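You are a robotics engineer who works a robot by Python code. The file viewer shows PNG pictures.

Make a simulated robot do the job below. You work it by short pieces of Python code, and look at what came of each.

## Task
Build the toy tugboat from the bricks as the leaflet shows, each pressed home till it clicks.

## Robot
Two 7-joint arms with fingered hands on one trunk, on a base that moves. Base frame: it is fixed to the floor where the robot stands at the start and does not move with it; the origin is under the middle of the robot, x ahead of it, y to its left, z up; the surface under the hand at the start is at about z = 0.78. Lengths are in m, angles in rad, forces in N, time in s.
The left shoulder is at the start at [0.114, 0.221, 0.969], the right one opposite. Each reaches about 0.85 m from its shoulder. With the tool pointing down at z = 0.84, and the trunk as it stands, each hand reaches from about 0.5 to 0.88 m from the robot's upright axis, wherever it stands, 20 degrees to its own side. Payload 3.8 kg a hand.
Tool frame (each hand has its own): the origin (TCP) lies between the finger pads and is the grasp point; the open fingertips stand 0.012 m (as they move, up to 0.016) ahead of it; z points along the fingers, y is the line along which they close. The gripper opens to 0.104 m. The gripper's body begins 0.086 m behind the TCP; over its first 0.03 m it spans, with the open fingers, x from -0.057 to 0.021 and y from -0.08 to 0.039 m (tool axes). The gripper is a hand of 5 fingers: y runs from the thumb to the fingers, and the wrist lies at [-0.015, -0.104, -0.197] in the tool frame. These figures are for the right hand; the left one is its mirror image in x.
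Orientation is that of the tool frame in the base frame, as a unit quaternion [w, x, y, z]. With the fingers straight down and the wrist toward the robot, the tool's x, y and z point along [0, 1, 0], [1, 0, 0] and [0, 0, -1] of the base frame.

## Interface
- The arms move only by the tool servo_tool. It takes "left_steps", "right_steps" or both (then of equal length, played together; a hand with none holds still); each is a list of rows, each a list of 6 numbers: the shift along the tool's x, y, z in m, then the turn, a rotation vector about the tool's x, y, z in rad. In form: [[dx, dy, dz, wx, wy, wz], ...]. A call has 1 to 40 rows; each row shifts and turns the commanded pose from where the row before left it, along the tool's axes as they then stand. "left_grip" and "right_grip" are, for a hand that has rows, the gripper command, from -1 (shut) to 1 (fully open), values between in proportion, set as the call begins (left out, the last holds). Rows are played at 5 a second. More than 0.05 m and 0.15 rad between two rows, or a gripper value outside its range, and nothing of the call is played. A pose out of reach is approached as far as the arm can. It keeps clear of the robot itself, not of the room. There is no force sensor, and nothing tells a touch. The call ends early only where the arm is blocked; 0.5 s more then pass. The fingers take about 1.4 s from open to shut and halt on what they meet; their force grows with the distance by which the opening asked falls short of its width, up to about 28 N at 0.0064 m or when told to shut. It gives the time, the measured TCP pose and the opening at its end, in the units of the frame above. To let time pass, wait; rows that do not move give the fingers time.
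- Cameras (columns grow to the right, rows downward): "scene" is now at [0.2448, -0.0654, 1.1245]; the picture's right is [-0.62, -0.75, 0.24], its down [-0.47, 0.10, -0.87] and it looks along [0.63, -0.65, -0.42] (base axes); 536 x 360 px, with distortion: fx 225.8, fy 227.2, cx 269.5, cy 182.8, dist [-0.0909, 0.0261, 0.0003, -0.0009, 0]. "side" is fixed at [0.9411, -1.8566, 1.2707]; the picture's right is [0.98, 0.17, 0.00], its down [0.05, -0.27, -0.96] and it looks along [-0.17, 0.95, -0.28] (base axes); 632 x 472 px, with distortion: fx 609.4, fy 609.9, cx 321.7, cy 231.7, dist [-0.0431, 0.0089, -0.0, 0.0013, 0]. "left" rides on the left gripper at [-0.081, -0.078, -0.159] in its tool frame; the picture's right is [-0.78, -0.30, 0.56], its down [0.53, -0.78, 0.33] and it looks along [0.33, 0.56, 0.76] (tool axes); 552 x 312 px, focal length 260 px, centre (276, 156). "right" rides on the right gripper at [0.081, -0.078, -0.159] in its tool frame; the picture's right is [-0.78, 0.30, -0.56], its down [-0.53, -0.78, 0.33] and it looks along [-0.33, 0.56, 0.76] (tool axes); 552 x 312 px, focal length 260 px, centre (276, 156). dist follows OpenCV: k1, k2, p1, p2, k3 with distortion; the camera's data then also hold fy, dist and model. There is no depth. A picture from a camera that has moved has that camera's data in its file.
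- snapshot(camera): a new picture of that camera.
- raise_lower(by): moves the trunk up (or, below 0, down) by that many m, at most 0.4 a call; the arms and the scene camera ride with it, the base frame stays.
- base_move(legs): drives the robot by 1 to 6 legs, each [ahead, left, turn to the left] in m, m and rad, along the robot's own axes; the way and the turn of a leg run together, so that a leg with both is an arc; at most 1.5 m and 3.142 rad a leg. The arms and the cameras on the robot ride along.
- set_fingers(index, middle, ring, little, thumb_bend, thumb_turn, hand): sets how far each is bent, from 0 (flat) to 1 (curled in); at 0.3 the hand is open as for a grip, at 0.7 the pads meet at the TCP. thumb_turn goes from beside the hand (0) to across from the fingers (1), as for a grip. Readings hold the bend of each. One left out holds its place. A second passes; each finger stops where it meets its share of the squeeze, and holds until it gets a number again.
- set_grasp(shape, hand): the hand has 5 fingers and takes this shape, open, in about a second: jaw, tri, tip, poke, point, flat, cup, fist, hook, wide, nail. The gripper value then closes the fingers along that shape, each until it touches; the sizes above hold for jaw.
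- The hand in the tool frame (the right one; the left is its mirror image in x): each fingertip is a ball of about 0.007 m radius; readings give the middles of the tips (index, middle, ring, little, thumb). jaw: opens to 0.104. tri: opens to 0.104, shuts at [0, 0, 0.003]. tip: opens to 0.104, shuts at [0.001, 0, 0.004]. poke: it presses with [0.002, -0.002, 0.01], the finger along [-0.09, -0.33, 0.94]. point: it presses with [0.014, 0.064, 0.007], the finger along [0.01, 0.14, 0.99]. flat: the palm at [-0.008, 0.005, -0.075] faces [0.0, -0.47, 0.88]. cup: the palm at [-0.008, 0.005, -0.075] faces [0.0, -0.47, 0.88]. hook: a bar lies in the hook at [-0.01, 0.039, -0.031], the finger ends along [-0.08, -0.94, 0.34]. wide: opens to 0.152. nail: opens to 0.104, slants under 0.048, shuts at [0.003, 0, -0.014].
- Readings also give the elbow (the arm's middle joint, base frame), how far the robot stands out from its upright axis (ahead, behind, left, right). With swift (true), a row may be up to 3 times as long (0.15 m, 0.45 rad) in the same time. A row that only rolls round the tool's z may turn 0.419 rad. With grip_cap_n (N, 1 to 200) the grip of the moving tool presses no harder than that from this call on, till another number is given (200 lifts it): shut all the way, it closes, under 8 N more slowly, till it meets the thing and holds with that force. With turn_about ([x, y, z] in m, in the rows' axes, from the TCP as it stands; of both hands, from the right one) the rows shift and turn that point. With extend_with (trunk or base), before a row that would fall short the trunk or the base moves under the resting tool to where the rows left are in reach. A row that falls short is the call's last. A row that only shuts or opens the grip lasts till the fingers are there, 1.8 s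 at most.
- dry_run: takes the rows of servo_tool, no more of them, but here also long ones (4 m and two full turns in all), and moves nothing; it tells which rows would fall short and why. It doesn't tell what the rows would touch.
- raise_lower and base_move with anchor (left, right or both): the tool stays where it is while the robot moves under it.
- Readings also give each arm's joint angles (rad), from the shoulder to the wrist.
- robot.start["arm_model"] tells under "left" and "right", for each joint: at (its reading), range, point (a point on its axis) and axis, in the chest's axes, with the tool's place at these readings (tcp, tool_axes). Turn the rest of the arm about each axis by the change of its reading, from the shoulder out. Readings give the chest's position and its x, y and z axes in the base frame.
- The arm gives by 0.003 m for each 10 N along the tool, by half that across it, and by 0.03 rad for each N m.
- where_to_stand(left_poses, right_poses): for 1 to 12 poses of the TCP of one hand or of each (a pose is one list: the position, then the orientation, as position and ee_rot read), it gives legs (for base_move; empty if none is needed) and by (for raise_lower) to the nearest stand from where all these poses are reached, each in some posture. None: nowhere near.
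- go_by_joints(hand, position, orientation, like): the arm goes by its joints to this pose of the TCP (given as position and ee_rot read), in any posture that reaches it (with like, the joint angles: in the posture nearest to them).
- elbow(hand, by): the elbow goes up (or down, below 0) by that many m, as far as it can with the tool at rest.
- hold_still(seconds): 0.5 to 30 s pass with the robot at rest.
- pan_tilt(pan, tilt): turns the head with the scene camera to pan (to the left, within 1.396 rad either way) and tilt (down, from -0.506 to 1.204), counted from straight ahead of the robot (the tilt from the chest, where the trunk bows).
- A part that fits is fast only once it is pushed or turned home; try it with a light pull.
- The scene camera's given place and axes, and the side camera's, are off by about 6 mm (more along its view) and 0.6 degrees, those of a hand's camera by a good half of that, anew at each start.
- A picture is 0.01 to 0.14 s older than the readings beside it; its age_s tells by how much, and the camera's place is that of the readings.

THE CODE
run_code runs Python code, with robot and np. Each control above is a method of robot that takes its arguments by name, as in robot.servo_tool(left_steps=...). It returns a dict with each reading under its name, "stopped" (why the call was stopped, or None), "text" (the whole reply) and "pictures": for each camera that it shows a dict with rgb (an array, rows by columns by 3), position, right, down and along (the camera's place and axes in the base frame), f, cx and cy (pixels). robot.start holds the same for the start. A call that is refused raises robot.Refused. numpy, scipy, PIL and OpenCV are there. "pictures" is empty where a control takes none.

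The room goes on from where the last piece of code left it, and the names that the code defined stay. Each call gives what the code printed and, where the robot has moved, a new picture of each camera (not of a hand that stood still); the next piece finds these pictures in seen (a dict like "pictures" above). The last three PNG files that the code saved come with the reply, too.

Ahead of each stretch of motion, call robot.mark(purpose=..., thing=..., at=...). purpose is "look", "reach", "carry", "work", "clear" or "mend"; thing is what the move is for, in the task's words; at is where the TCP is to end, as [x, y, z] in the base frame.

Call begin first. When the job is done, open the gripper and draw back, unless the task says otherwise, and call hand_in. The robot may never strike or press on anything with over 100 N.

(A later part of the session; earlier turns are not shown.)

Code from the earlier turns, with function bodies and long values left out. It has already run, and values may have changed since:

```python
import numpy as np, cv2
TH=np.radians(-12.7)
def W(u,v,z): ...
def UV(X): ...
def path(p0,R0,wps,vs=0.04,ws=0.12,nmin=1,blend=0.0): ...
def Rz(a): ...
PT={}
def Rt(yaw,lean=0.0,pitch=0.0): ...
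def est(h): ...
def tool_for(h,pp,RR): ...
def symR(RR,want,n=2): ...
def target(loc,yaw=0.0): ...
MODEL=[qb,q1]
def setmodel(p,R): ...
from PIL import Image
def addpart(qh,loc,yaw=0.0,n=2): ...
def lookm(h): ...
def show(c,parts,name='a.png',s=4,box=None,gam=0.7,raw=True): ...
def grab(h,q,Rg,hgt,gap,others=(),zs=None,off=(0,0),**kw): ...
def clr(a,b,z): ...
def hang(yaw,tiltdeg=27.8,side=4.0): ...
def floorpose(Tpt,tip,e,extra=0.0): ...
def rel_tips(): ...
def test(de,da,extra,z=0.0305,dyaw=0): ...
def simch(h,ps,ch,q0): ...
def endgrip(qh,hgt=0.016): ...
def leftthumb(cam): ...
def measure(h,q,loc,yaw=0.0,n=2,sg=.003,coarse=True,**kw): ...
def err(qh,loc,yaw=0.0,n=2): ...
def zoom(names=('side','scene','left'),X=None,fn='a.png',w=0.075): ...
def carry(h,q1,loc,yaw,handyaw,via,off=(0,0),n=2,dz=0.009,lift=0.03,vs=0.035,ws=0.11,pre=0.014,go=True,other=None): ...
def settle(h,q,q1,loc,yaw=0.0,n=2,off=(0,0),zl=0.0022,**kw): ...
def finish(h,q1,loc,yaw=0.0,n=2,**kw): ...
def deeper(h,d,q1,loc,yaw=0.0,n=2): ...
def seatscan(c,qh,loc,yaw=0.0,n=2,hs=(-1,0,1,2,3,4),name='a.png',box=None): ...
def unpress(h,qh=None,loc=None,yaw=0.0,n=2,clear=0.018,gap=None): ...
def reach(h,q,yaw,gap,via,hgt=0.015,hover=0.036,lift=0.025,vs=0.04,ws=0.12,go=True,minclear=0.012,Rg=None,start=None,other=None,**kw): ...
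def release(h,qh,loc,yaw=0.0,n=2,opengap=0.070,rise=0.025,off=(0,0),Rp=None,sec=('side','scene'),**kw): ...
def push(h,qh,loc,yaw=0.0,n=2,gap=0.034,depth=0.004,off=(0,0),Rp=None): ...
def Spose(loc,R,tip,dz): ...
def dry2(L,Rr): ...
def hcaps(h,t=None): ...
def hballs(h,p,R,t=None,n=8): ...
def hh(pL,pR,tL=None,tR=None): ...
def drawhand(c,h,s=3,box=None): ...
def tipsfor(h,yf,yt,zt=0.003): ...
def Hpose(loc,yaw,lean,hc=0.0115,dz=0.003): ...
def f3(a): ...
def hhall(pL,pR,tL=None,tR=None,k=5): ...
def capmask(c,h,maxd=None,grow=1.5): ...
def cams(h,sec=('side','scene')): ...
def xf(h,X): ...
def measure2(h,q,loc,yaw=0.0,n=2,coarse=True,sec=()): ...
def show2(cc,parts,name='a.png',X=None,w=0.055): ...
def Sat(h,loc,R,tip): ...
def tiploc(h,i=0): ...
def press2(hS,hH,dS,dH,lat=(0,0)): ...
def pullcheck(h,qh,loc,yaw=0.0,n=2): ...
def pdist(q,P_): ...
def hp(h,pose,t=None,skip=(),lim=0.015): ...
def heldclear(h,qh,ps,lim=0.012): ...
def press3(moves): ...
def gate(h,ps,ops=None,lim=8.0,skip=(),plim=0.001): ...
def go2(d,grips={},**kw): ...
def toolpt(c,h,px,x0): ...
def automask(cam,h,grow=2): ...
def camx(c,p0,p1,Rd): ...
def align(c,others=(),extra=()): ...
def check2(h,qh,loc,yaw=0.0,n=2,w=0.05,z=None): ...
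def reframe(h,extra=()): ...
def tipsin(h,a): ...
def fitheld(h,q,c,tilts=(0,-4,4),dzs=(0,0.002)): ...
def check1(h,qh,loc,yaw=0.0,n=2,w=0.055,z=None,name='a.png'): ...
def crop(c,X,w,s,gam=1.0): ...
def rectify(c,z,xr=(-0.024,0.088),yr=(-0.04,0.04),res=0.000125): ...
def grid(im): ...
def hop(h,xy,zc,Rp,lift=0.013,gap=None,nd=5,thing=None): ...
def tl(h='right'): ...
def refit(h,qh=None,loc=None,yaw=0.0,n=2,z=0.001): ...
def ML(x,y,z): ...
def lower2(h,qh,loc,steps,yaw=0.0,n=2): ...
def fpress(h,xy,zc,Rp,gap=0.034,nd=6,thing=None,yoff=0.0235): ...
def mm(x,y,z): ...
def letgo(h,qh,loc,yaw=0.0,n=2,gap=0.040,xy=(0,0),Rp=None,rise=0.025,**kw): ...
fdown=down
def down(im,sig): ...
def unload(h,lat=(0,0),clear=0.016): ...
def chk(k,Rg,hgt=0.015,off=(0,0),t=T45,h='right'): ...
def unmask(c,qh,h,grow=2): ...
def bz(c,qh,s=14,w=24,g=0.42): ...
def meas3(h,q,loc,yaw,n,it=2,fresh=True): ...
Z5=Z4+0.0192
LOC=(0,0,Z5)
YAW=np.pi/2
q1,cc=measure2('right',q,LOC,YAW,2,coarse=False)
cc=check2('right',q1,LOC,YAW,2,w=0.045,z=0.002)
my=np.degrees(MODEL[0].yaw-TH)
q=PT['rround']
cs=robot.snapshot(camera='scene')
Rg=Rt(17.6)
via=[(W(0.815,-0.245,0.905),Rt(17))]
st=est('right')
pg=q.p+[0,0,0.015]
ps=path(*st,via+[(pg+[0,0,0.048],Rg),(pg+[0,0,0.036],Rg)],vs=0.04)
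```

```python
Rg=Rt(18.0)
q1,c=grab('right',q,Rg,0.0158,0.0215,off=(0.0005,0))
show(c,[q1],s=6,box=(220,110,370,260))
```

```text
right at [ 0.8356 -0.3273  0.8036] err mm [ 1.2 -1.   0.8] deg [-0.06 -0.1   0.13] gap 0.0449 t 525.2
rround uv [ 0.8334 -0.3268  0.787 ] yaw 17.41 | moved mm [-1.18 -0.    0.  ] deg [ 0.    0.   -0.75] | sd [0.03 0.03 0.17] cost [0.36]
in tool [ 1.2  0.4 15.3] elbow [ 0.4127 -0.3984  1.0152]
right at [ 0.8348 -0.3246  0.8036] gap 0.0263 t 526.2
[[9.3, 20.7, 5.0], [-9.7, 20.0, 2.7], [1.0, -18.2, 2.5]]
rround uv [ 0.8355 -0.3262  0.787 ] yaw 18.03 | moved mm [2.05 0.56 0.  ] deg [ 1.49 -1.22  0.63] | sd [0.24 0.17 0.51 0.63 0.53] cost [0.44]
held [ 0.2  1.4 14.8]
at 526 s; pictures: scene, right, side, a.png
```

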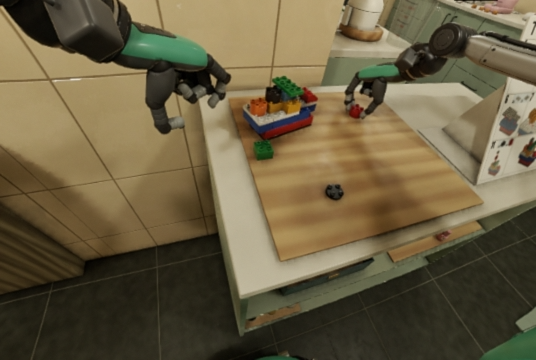

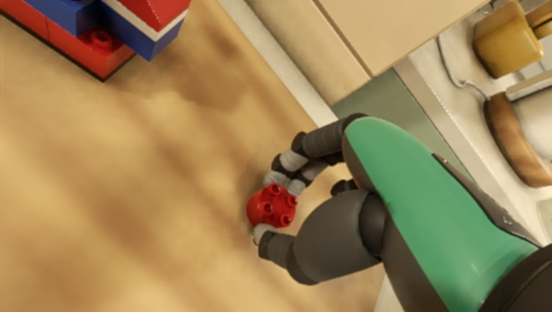

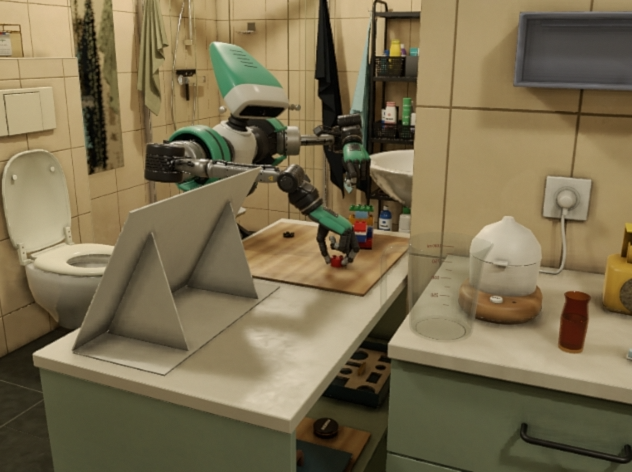

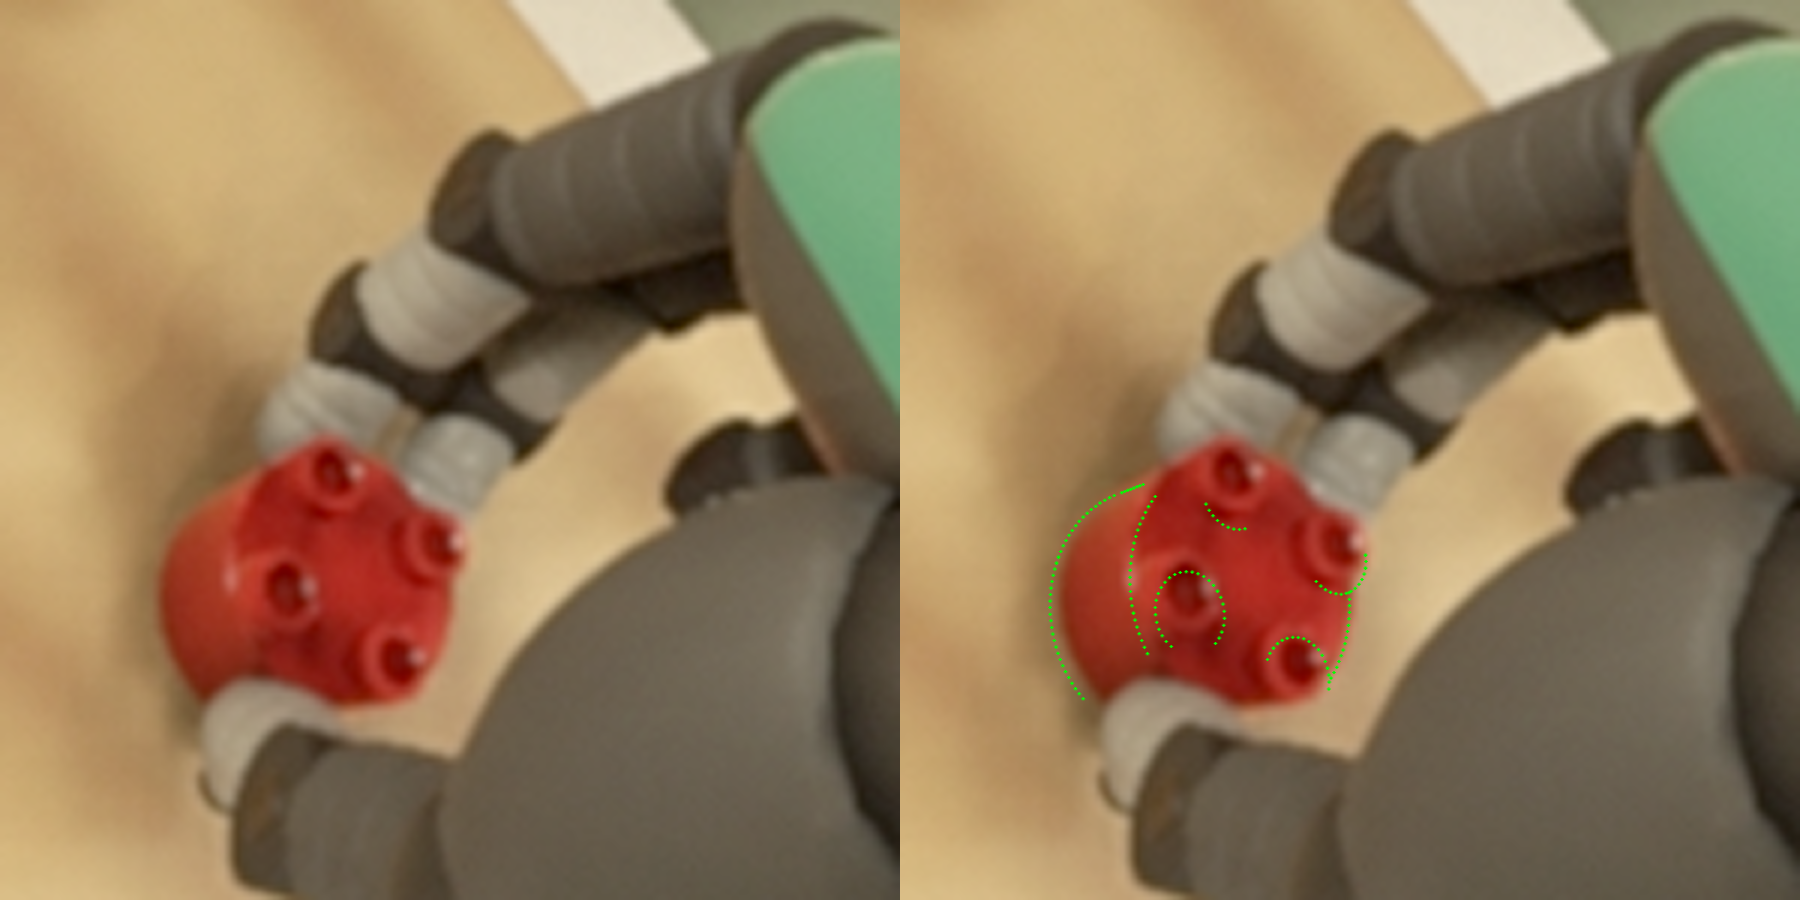

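```python
LOC=(0.032,0,Z5);YAW=0.0
via=[(W(0.826,-0.275,0.890),Rt(17)),(W(0.818,-0.185,0.925),Rt(16))]
ps=carry('right',q1,LOC,YAW,my-90,via,off=(0.003,0),n=4,dz=0.011,lift=0.03,go=False)
gate('right',ps,skip=('rround',))
print(heldclear('right',q1,ps))
carry('right',q1,LOC,YAW,my-90,via,off=(0.003,0),n=4,dz=0.011,lift=0.03)
q1,cc=measure2('right',q,LOC,YAW,4)
q1,cc=meas3('right',q,LOC,YAW,4)
```

```text
rows 14 ikerr 0.0002 clear [0.07  0.078] elbow [ 0.472 -0.336  1.097] minz 1.019 [-0.5   2.26  1.07  1.79  1.66 -1.04  0.6 ]
hands min 81.4 hits []
[(107, 'blue2'), (105, 'blue2'), (83, 'slope'), (56, 'slope'), (39, 'slope'), (42, 'slope'), (35, 'gplate'), (21, 'gplate'), (19, 'gplate'), (16, 'gplate'), (16, 'gplate'), (10, 'gplate'), (4, 'gplate'), (3, 'gplate')]
rows 14 ikerr 0.0002 clear [0.07  0.078] elbow [ 0.472 -0.336  1.097] minz 1.019 [-0.5   2.26  1.07  1.79  1.66 -1.04  0.6 ]
right [ 0.8131 -0.0828  0.9058] t 529.4 [[9.9, 19.5, 3.8], [-9.0, 19.0, 4.0], [-1.0, -19.5, 3.2]] elbow [ 0.4717 -0.337   1.0955]
model [ 0.8234 -0.1189  0.788 ] 105.9 moved [-0.    0.17 -0.46] 0.27 | held moved [-0.36 -0.27  0.77] [-3.61  0.41 -1.61] sd [0.11 0.11 0.2 ] [0.23 0.24 0.21] cams [] [0.55]
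align left [ 3.9  1.3 -3.3] [0.15 0.07 0.1 ] 0.72
model [ 0.8235 -0.1189  0.7878] 105.89 moved [ 0.08 -0.03 -0.28] -0.01 | held moved [-0.03 -0.03  0.01] [-0.22  0.2  -0.03] sd [0.07 0.07 0.1 ] [0.19 0.2  0.19] cams [-0.5  0.3] [0.55, 0.71]
rround vs seat (model axes) mm [ 4.26  1.98 12.27] deg [ 1.52  3.4  -1.52]
held [-0.5  0.6 14.1]
align left [ 3.9  1.3 -3.1] [0.14 0.05 0.13] 0.64
model [ 0.8234 -0.1189  0.7878] 105.88 moved [ 0.03  0.02 -0.1 ] 0.01 | held moved [-0.1   0.12  0.24] [-0.47 -0.43  0.67] sd [0.06 0.06 0.1 ] [0.16 0.2  0.17] cams [-0.3  0.1] [0.57, 0.64]
rround vs seat (model axes) mm [ 4.31  1.99 12.48] deg [ 1.21  3.97 -0.85]
align left [ 3.8  1.3 -3.1] [0.13 0.06 0.11] 0.64
model [ 0.8235 -0.1189  0.7878] 105.89 moved [ 0.01 -0.   -0.04] 0.01 | held moved [ 0.01 -0.   -0.02] [-0.02 -0.04 -0.01] sd [0.06 0.06 0.1 ] [0.16 0.19 0.17] cams [-0.1  0. ] [0.57, 0.64]
rround vs seat (model axes) mm [ 4.3   1.98 12.5 ] deg [ 1.18  4.01 -0.87]
at 529 s; pictures: scene, right, side, a.png
```

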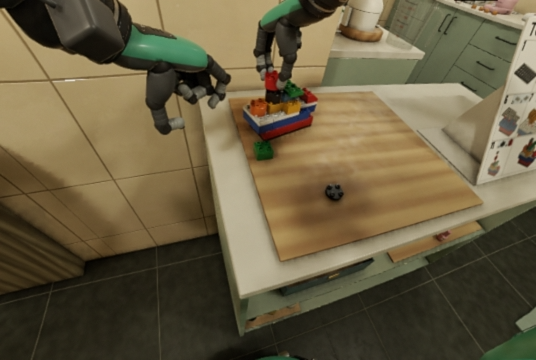

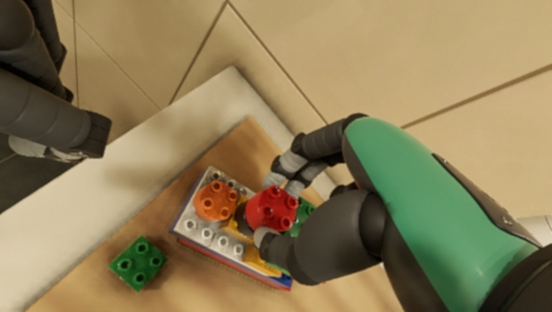

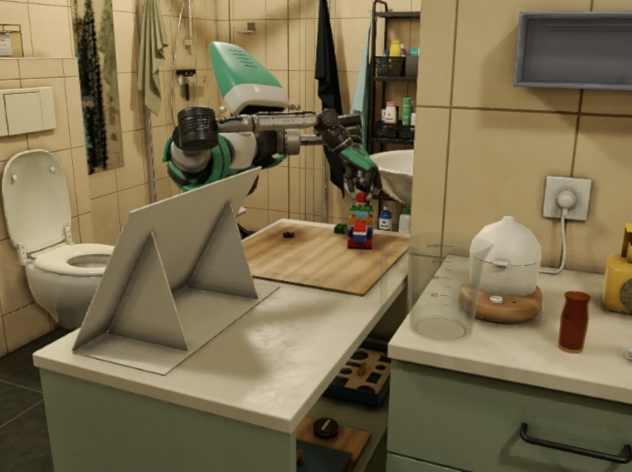

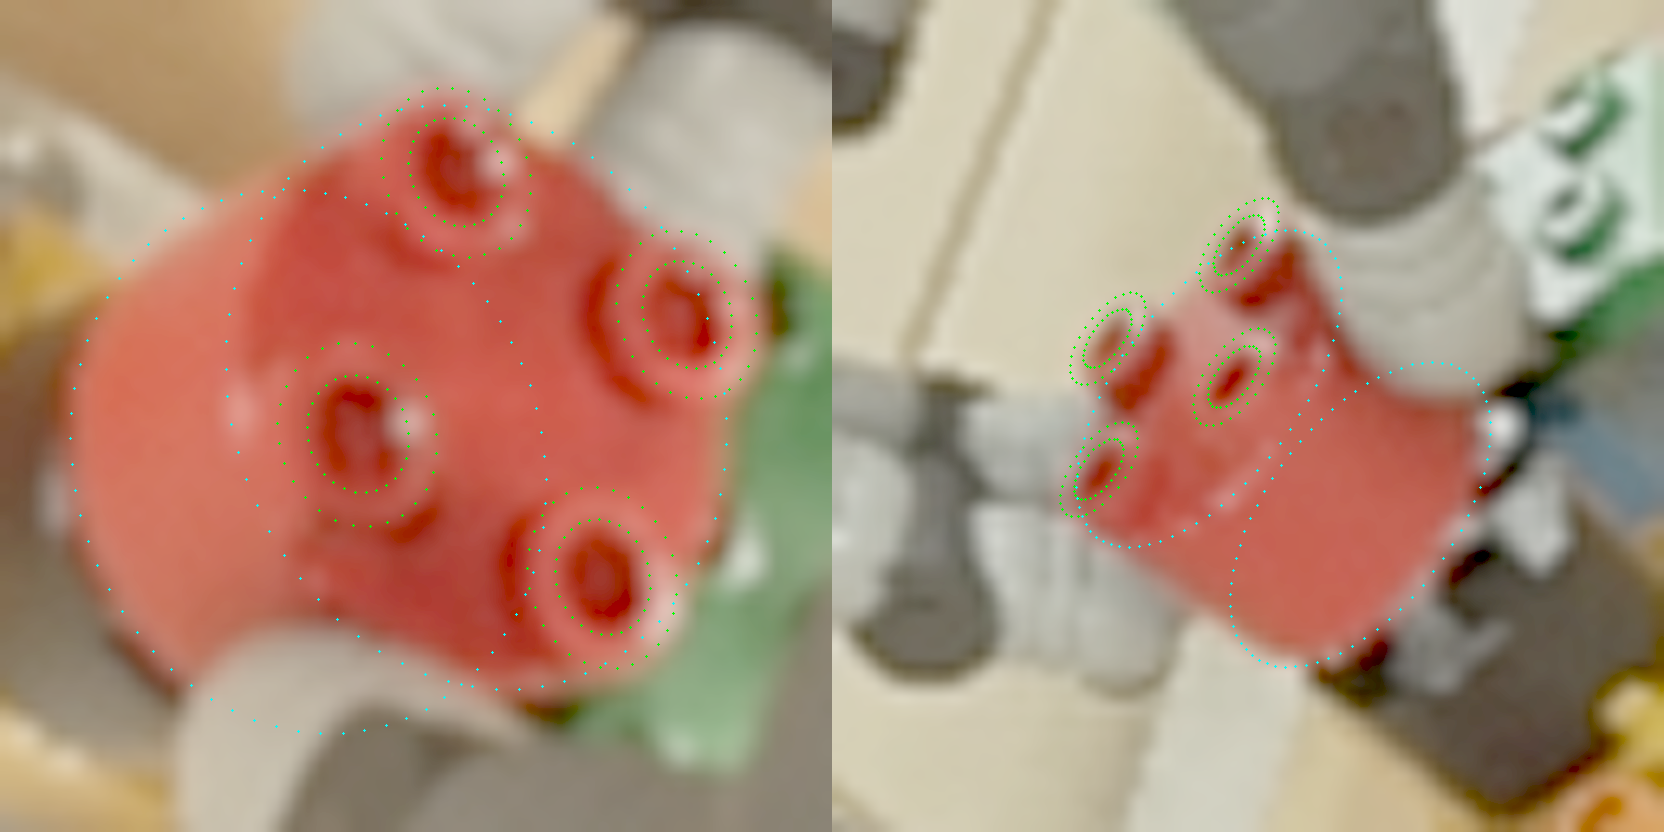

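```python
tp,TR=target(LOC,YAW);TRs=symR(TR,q1.R,4)
pf=tool_for('right',tp+[0,0,0.0027],TRs)
print(hp('right',pf,skip=('rround',),lim=0.01))
lower2('right',q1,LOC,[(2.2,0.8,10.0),(0.9,0.2,7.5),(0.5,0.1,6.0)],YAW,4)
q1,cc=meas3('right',q,LOC,YAW,4)
```

```text
[('lblue', 3.3, 4), ('bround', 0.4, 4), ('gplate', -0.1, 4)]
right at [ 0.8161 -0.0882  0.9004] err mm [ 2.  -0.2  3.2] deg [-0.32 -0.59 -0.07] gap 0.0248 t 530.4
align left [ 4.   1.7 -4.9] [0.15 0.03 0.06] 0.59
model [ 0.8232 -0.1193  0.7897] 105.91 moved [ 0.01  0.02 -0.05] 0.01 | held moved [-0.4   0.18  0.76] [-0.32 -0.    0.02] sd [0.06 0.06 0.09] [0.17 0.19 0.17] cams [-0.2  0.1] [0.55, 0.58]
rround vs seat (model axes) mm [ 0.49 -0.14  7.13] deg [-0.2   0.67 -0.06]
align left [ 4.   1.6 -4.9] [0.14 0.05 0.06] 0.58
model [ 0.8231 -0.1193  0.7897] 105.92 moved [-0.01  0.01  0.05] 0.01 | held moved [-0.09  0.06  0.15] [ 0.   -0.09 -0.01] sd [0.06 0.06 0.1 ] [0.16 0.19 0.17] cams [ 0.1 -0.1] [0.55, 0.58]
rround vs seat (model axes) mm [ 0.56 -0.09  7.23] deg [-0.28  0.7  -0.08]
at 530 s; pictures: scene, right, side, a.png
```

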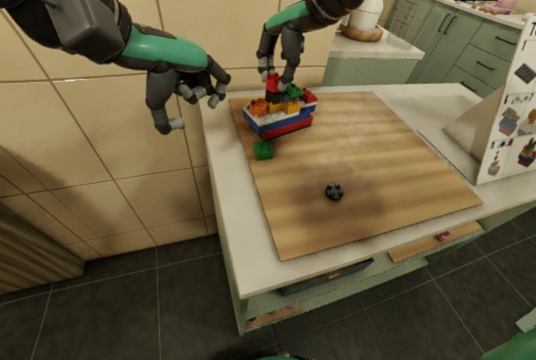

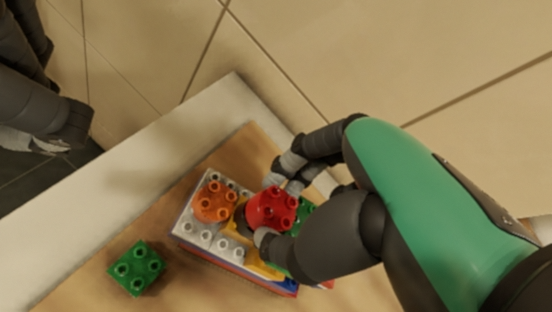

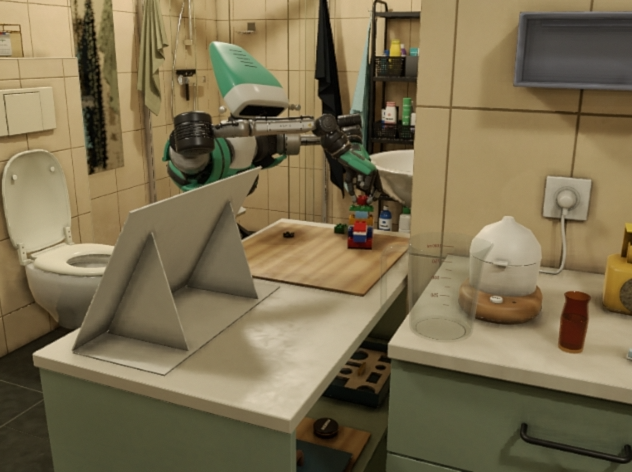

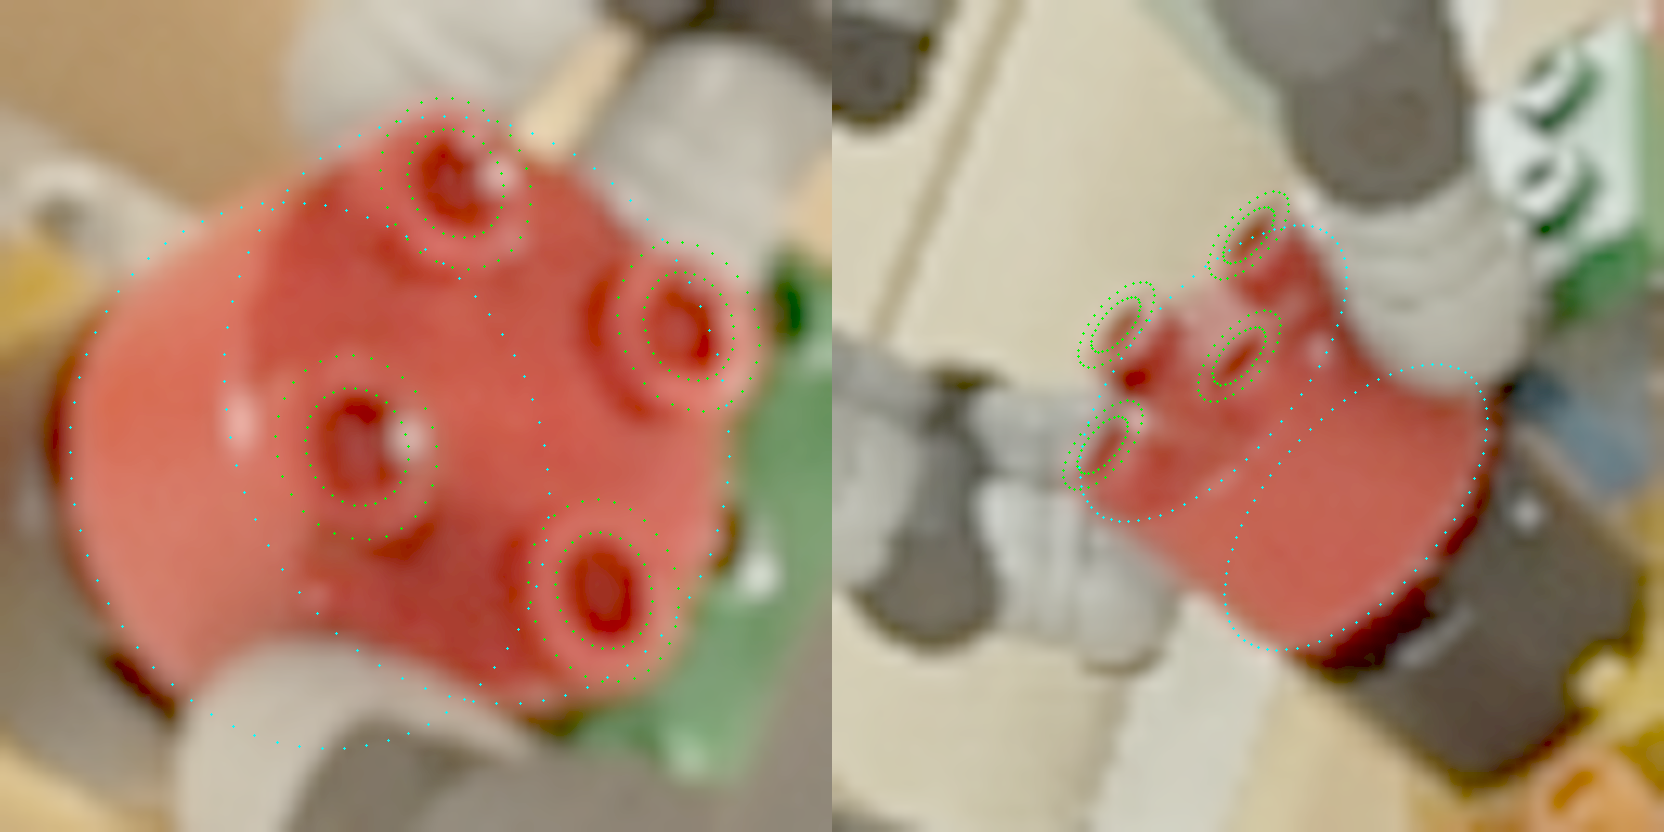

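```python
lower2('right',q1,LOC,[(0.3,0.1,5.2),(0.2,0.1,3.6),(0.2,0.1,2.7)],YAW,4)
q1,cc=meas3('right',q,LOC,YAW,4)
tl('right')
```

```text
right at [ 0.8159 -0.0877  0.8963] err mm [1.7 1.3 1.3] deg [ 0.06 -0.16 -0.09] gap 0.0248 t 531.2
align left [ 3.7  0.8 -4.4] [0.12 0.09 0.08] 0.61
model [ 0.823  -0.1172  0.7892] 106.1 moved [-0.    0.01 -0.1 ] 0.01 | held moved [ 0.09  0.01 -0.04] [ 0.16 -0.09  0.26] sd [0.06 0.05 0.1 ] [0.16 0.18 0.18] cams [-0.2  0.2] [0.62, 0.61]
rround vs seat (model axes) mm [-0.2  -0.01  3.99] deg [-0.11 -0.17  0.05]
align left [ 3.7  0.9 -4.3] [0.14 0.08 0.07] 0.6
model [ 0.8231 -0.1172  0.7892] 106.12 moved [0.01 0.   0.01] 0.01 | held moved [ 0.01 -0.01 -0.04] [0.03 0.07 0.05] sd [0.06 0.05 0.09] [0.16 0.19 0.18] cams [ 0. -0.] [0.62, 0.61]
rround vs seat (model axes) mm [-0.2  -0.01  3.95] deg [-0.05 -0.22  0.08]
0 [ 41.5 -19.1 103.2]
1 [ 22.7 -18.9 101.9]
4 [ 30.1  20.  104. ]
at 531 s; pictures: scene, right, side, a.png
```

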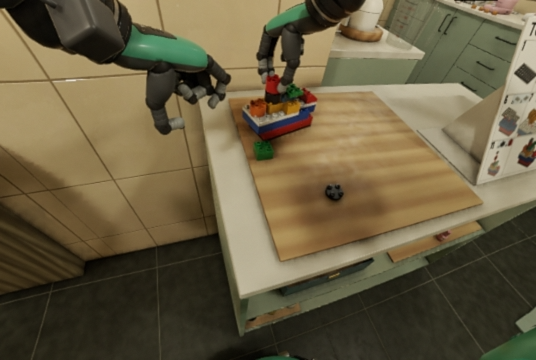

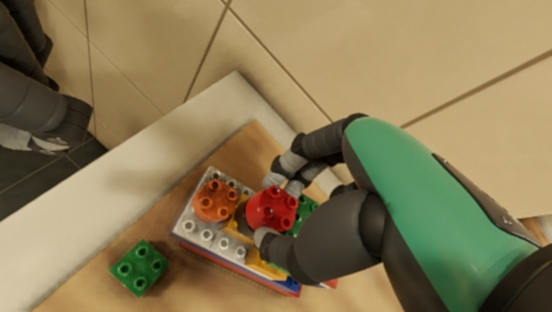

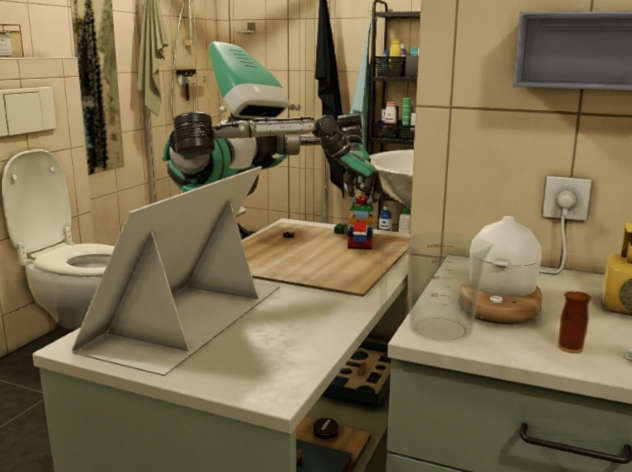

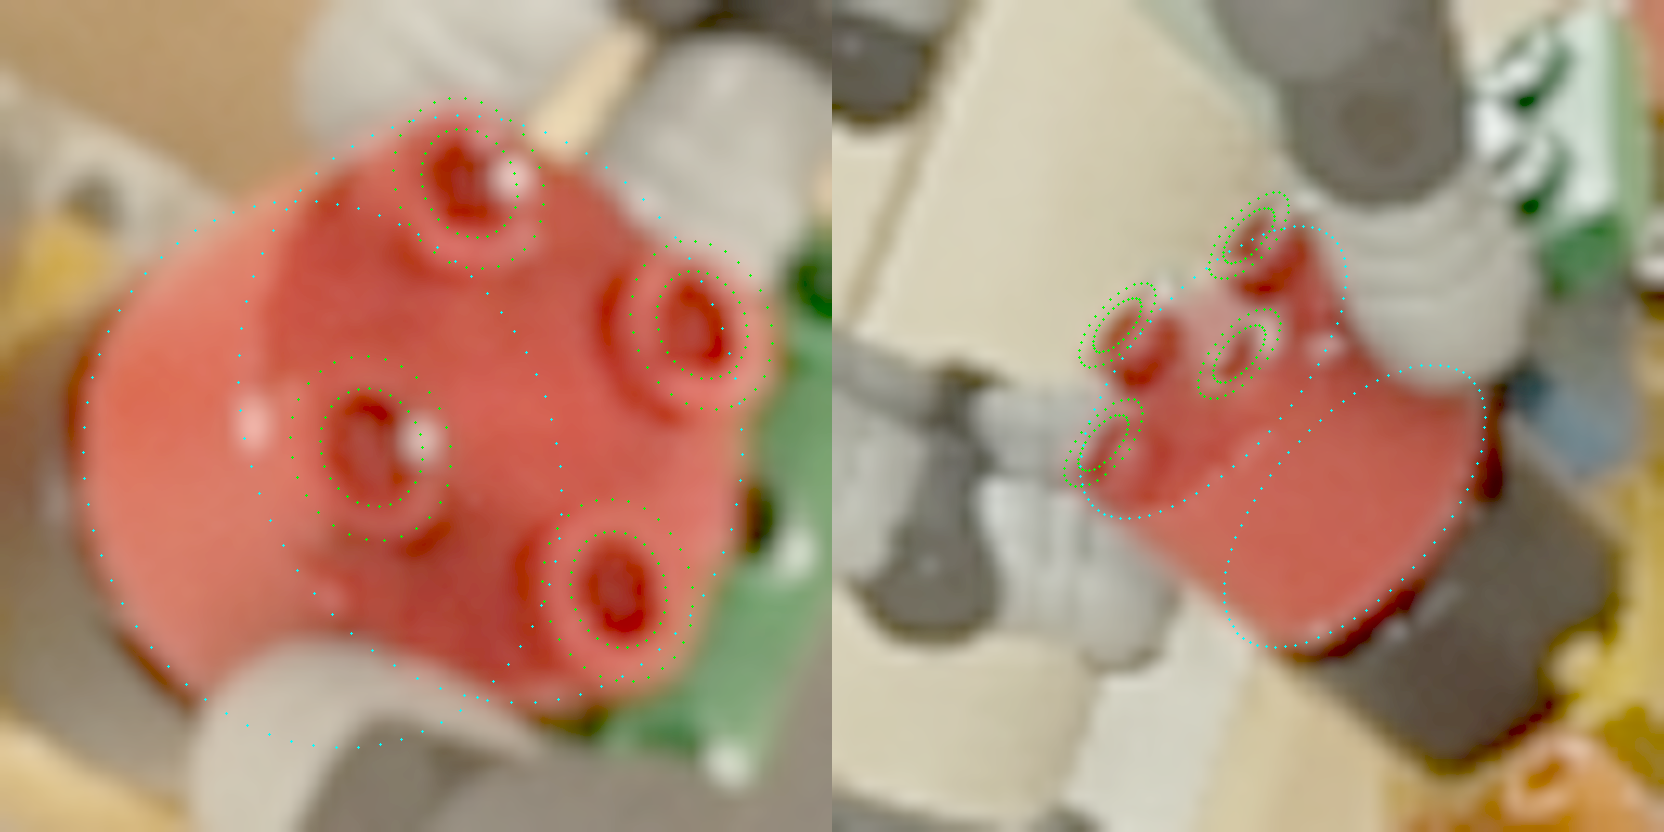

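```python
my=np.degrees(MODEL[0].yaw-TH)
letgo('right',q1,LOC,YAW,4,gap=0.041,Rp=Rt(my-90))
cc=check2('right',q1,LOC,YAW,4,w=0.04,z=0.003)
q1,cc=meas3('right',q1,LOC,YAW,4,fresh=False)
tl('right')
```

```text
right at [ 0.7893 -0.0915  0.9214] err mm [ 1.1  2.4 -1.6] deg [ 0.1  -0.06  0.15] gap 0.0402 t 533.8
model [ 0.8229 -0.117   0.7881] 106.1 moved [ 0.06  0.06 -0.32] 0.05 | held moved [ 0.66 -0.64 -0.34] [1.52 1.09 0.28] sd [0.15 0.13 0.32] [0.27 0.26 0.36] cams [] [0.59]
rround vs seat (model axes) mm [-0.54 -0.3   2.98] deg [ 0.63 -1.76  0.23]
0 [ 40.7  -1.  128.8]
1 [ 23.1  -1.1 128.1]
4 [ 32.3  53.5 129.3]
align left [ 3.7  1.  -3.4] [0.25 0.07 0.22] 0.74
model [ 0.8229 -0.117   0.7881] 106.05 moved [-0.01  0.06 -0.23] 0.02 | held moved [ 0.34 -0.52  0.17] [0.93 0.77 0.46] sd [0.06 0.06 0.1 ] [0.19 0.2  0.28] cams [-0.5  0.4] [0.6, 0.72]
rround vs seat (model axes) mm [-0.47 -0.11  3.4 ] deg [ 0.48 -1.11  0.44]
align left [ 3.7  0.8 -3. ] [0.2  0.04 0.16] 0.76
model [ 0.8229 -0.117   0.7881] 106.09 moved [-0.09  0.03  0.25] 0.03 | held moved [ 0.06 -0.02 -0.16] [0.14 0.84 0.82] sd [0.07 0.06 0.1 ] [0.23 0.24 0.31] cams [ 0.4 -0.2] [0.61, 0.76]
rround vs seat (model axes) mm [-0.45 -0.03  3.24] deg [ 1.26 -1.47  1.22]
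align left [ 3.8  0.8 -3.3] [0.21 0.03 0.14] 0.76
model [ 0.8229 -0.117   0.7881] 106.1 moved [-0.01  0.    0.03] 0.01 | held moved [0.01 0.   0.02] [0.23 0.18 0.16] sd [0.07 0.06 0.1 ] [0.24 0.24 0.32] cams [ 0.1 -0. ] [0.61, 0.76]
rround vs seat (model axes) mm [-0.41 -0.03  3.23] deg [ 1.37 -1.75  1.37]
0 [ 40.7  -1.  128.7]
1 [ 23.1  -1.1 128.1]
4 [ 32.3  53.4 129.3]
at 534 s; pictures: scene, right, side, a.png
```

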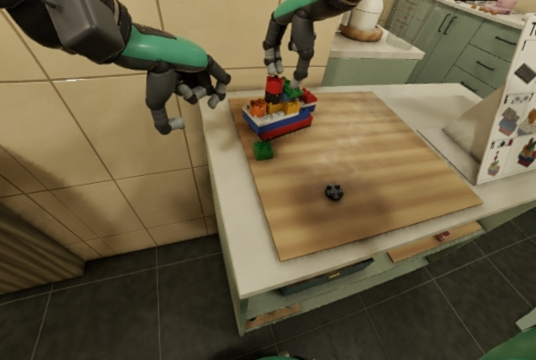

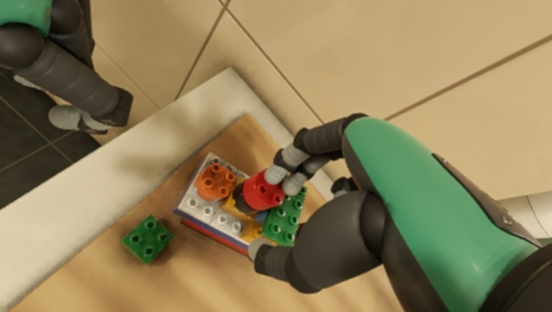

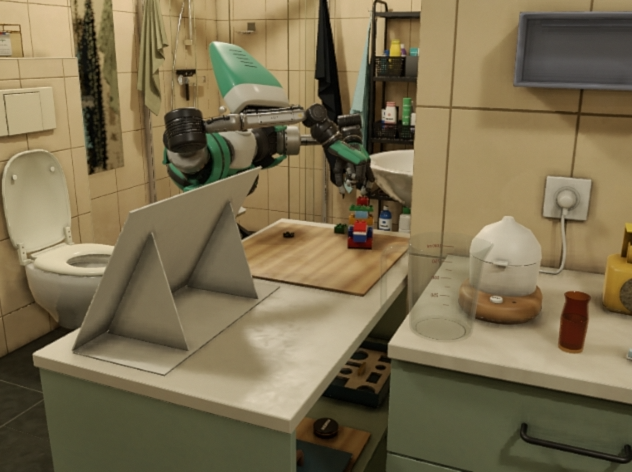

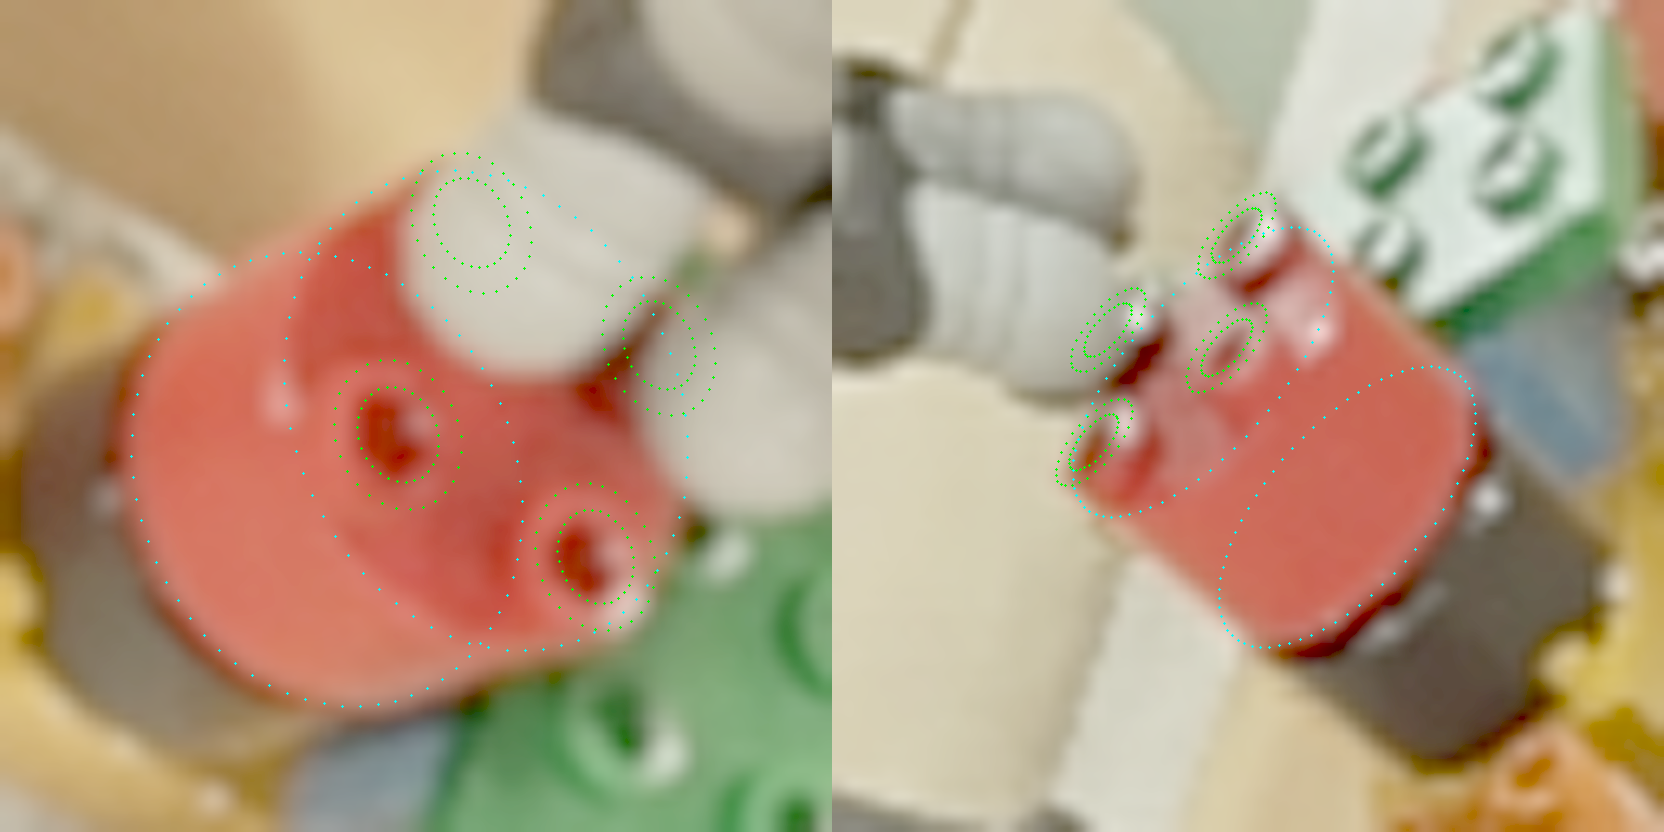

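```python
fdown('right',q1,LOC,14,xy=(0,0),ballh=8.5,k=0.12)
cc=check2('right',q1,LOC,YAW,4,w=0.04,z=0.001)
cc=check2('right',q1,LOC,YAW,4,w=0.04,z=0.001)
q1,cc=meas3('right',q1,LOC,YAW,4,fresh=False)
tl('right')
```

```text
[[0.0, 0.7, -3.6], [0.1, 1.1, -8.1], [0.1, 0.6, -12.4], [0.1, 0.2, -16.6], [0.1, -0.2, -20.9], [0.1, -0.6, -25.1]]
right [ 0.7901 -0.0922  0.9058] lag [ 1.1 -1.6  7.9] deg [ 0.55 -1.35  0.26] [[8.5, 26.9, 4.8], [-9.3, 25.7, 3.5], [0.1, -27.5, 3.2]]
t 535.6
0 [ 41.6  -2.3 113.6]
1 [ 23.7  -1.2 114.8]
4 [ 32.9  52.  113.8]
align left [ 0.7  1.8 -1. ] [ 0.18 -0.    0.03] 0.73
model [ 0.8243 -0.1173  0.7874] 106.18 moved [ 0.02  0.04 -0.05] 0.04 | held moved [ 0.61 -0.73 -0.3 ] [-1.56 -2.83 -1.48] sd [0.12 0.13 0.2 ] [0.33 0.33 0.34] cams [-0.2  0. ] [0.6, 0.72]
rround vs seat (model axes) mm [-1.29 -0.75  0.77] deg [-2.29  2.28 -1.52]
align left [ 0.6  2.1 -0.9] [ 0.23 -0.06  0.05] 0.75
model [ 0.8242 -0.1173  0.7875] 106.18 moved [-0.    0.03 -0.02] 0.02 | held moved [ 0.56 -0.7   0.18] [-2.05 -3.62 -1.5 ] sd [0.12 0.13 0.21] [0.31 0.3  0.36] cams [-0.1  0. ] [0.52, 0.75]
rround vs seat (model axes) mm [-1.36 -0.83  1.22] deg [-2.91  2.97 -1.52]
align left [ 0.6  2.  -0.8] [ 0.23 -0.03  0.04] 0.72
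model [ 0.8243 -0.1173  0.7874] 106.19 moved [-0.01  0.02  0.03] 0.02 | held moved [-0.16  0.07 -0.23] [-0.5   4.99  1.69] sd [0.12 0.12 0.17] [0.3  0.27 0.34] cams [0.1 0. ] [0.68, 0.72]
rround vs seat (model axes) mm [-1.09  0.15  1.06] deg [1.99 2.08 0.25]
align left [ 0.6  2.  -0.8] [ 0.23 -0.07  0.01] 0.72
model [ 0.8243 -0.1173  0.7874] 106.19 moved [ 0.01 -0.   -0.02] 0.0 | held moved [-0.74  0.52  0.97] [0.41 1.15 0.37] sd [0.12 0.12 0.18] [0.31 0.27 0.33] cams [-0.   0.1] [0.68, 0.72]
rround vs seat (model axes) mm [-0.26  0.88  2.05] deg [2.98 1.38 0.65]
0 [ 42.2  -1.2 114.3]
1 [ 24.4   0.  115.5]
4 [ 33.7  53.2 114.5]
at 536 s; pictures: scene, right, side, a.png
```

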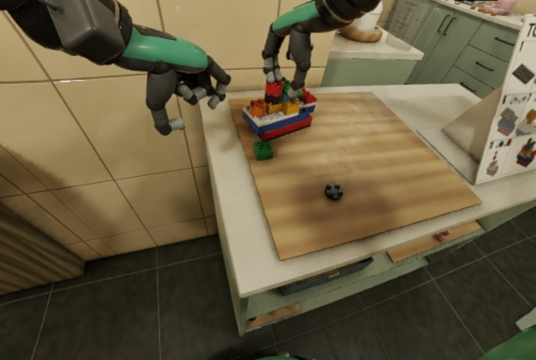

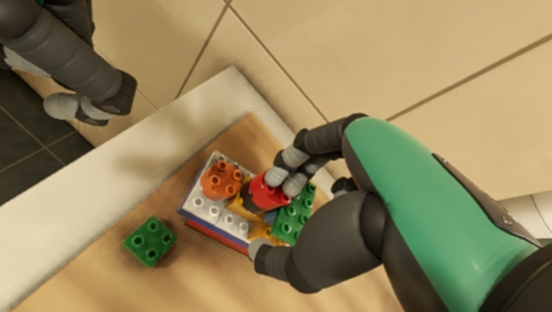

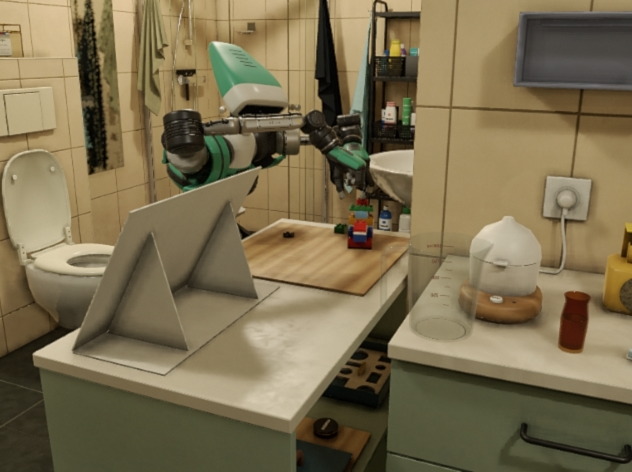

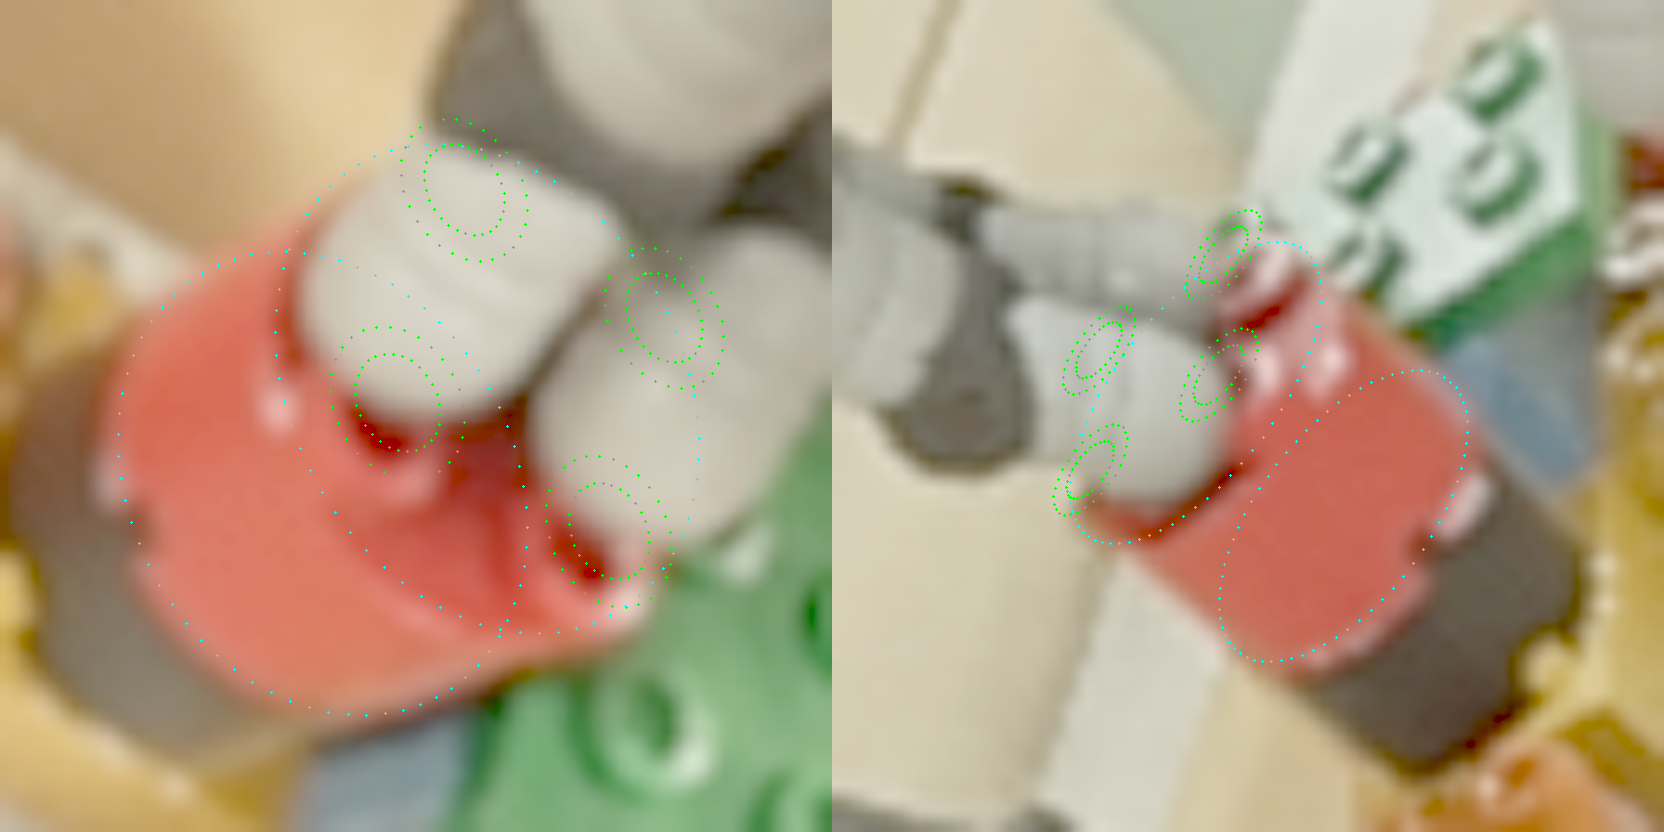

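```python
qs=q1.copy();qs.p,TR=target(LOC,YAW);qs.R=symR(TR,q1.R,4)
Image.fromarray(np.hstack([bz(cc[0],qs,w=32,s=13),bz(cc[1],qs,w=32,s=13)])).save('a.png')
seatscan(cc[1],q1,LOC,YAW,4,name='b.png')
```

```text
seat scan [(-1, 0.741), (0, 0.722), (1, 0.722), (2, 0.719), (3, 0.718), (4, 0.714)]
at 536 s; pictures: a.png, b.png
```

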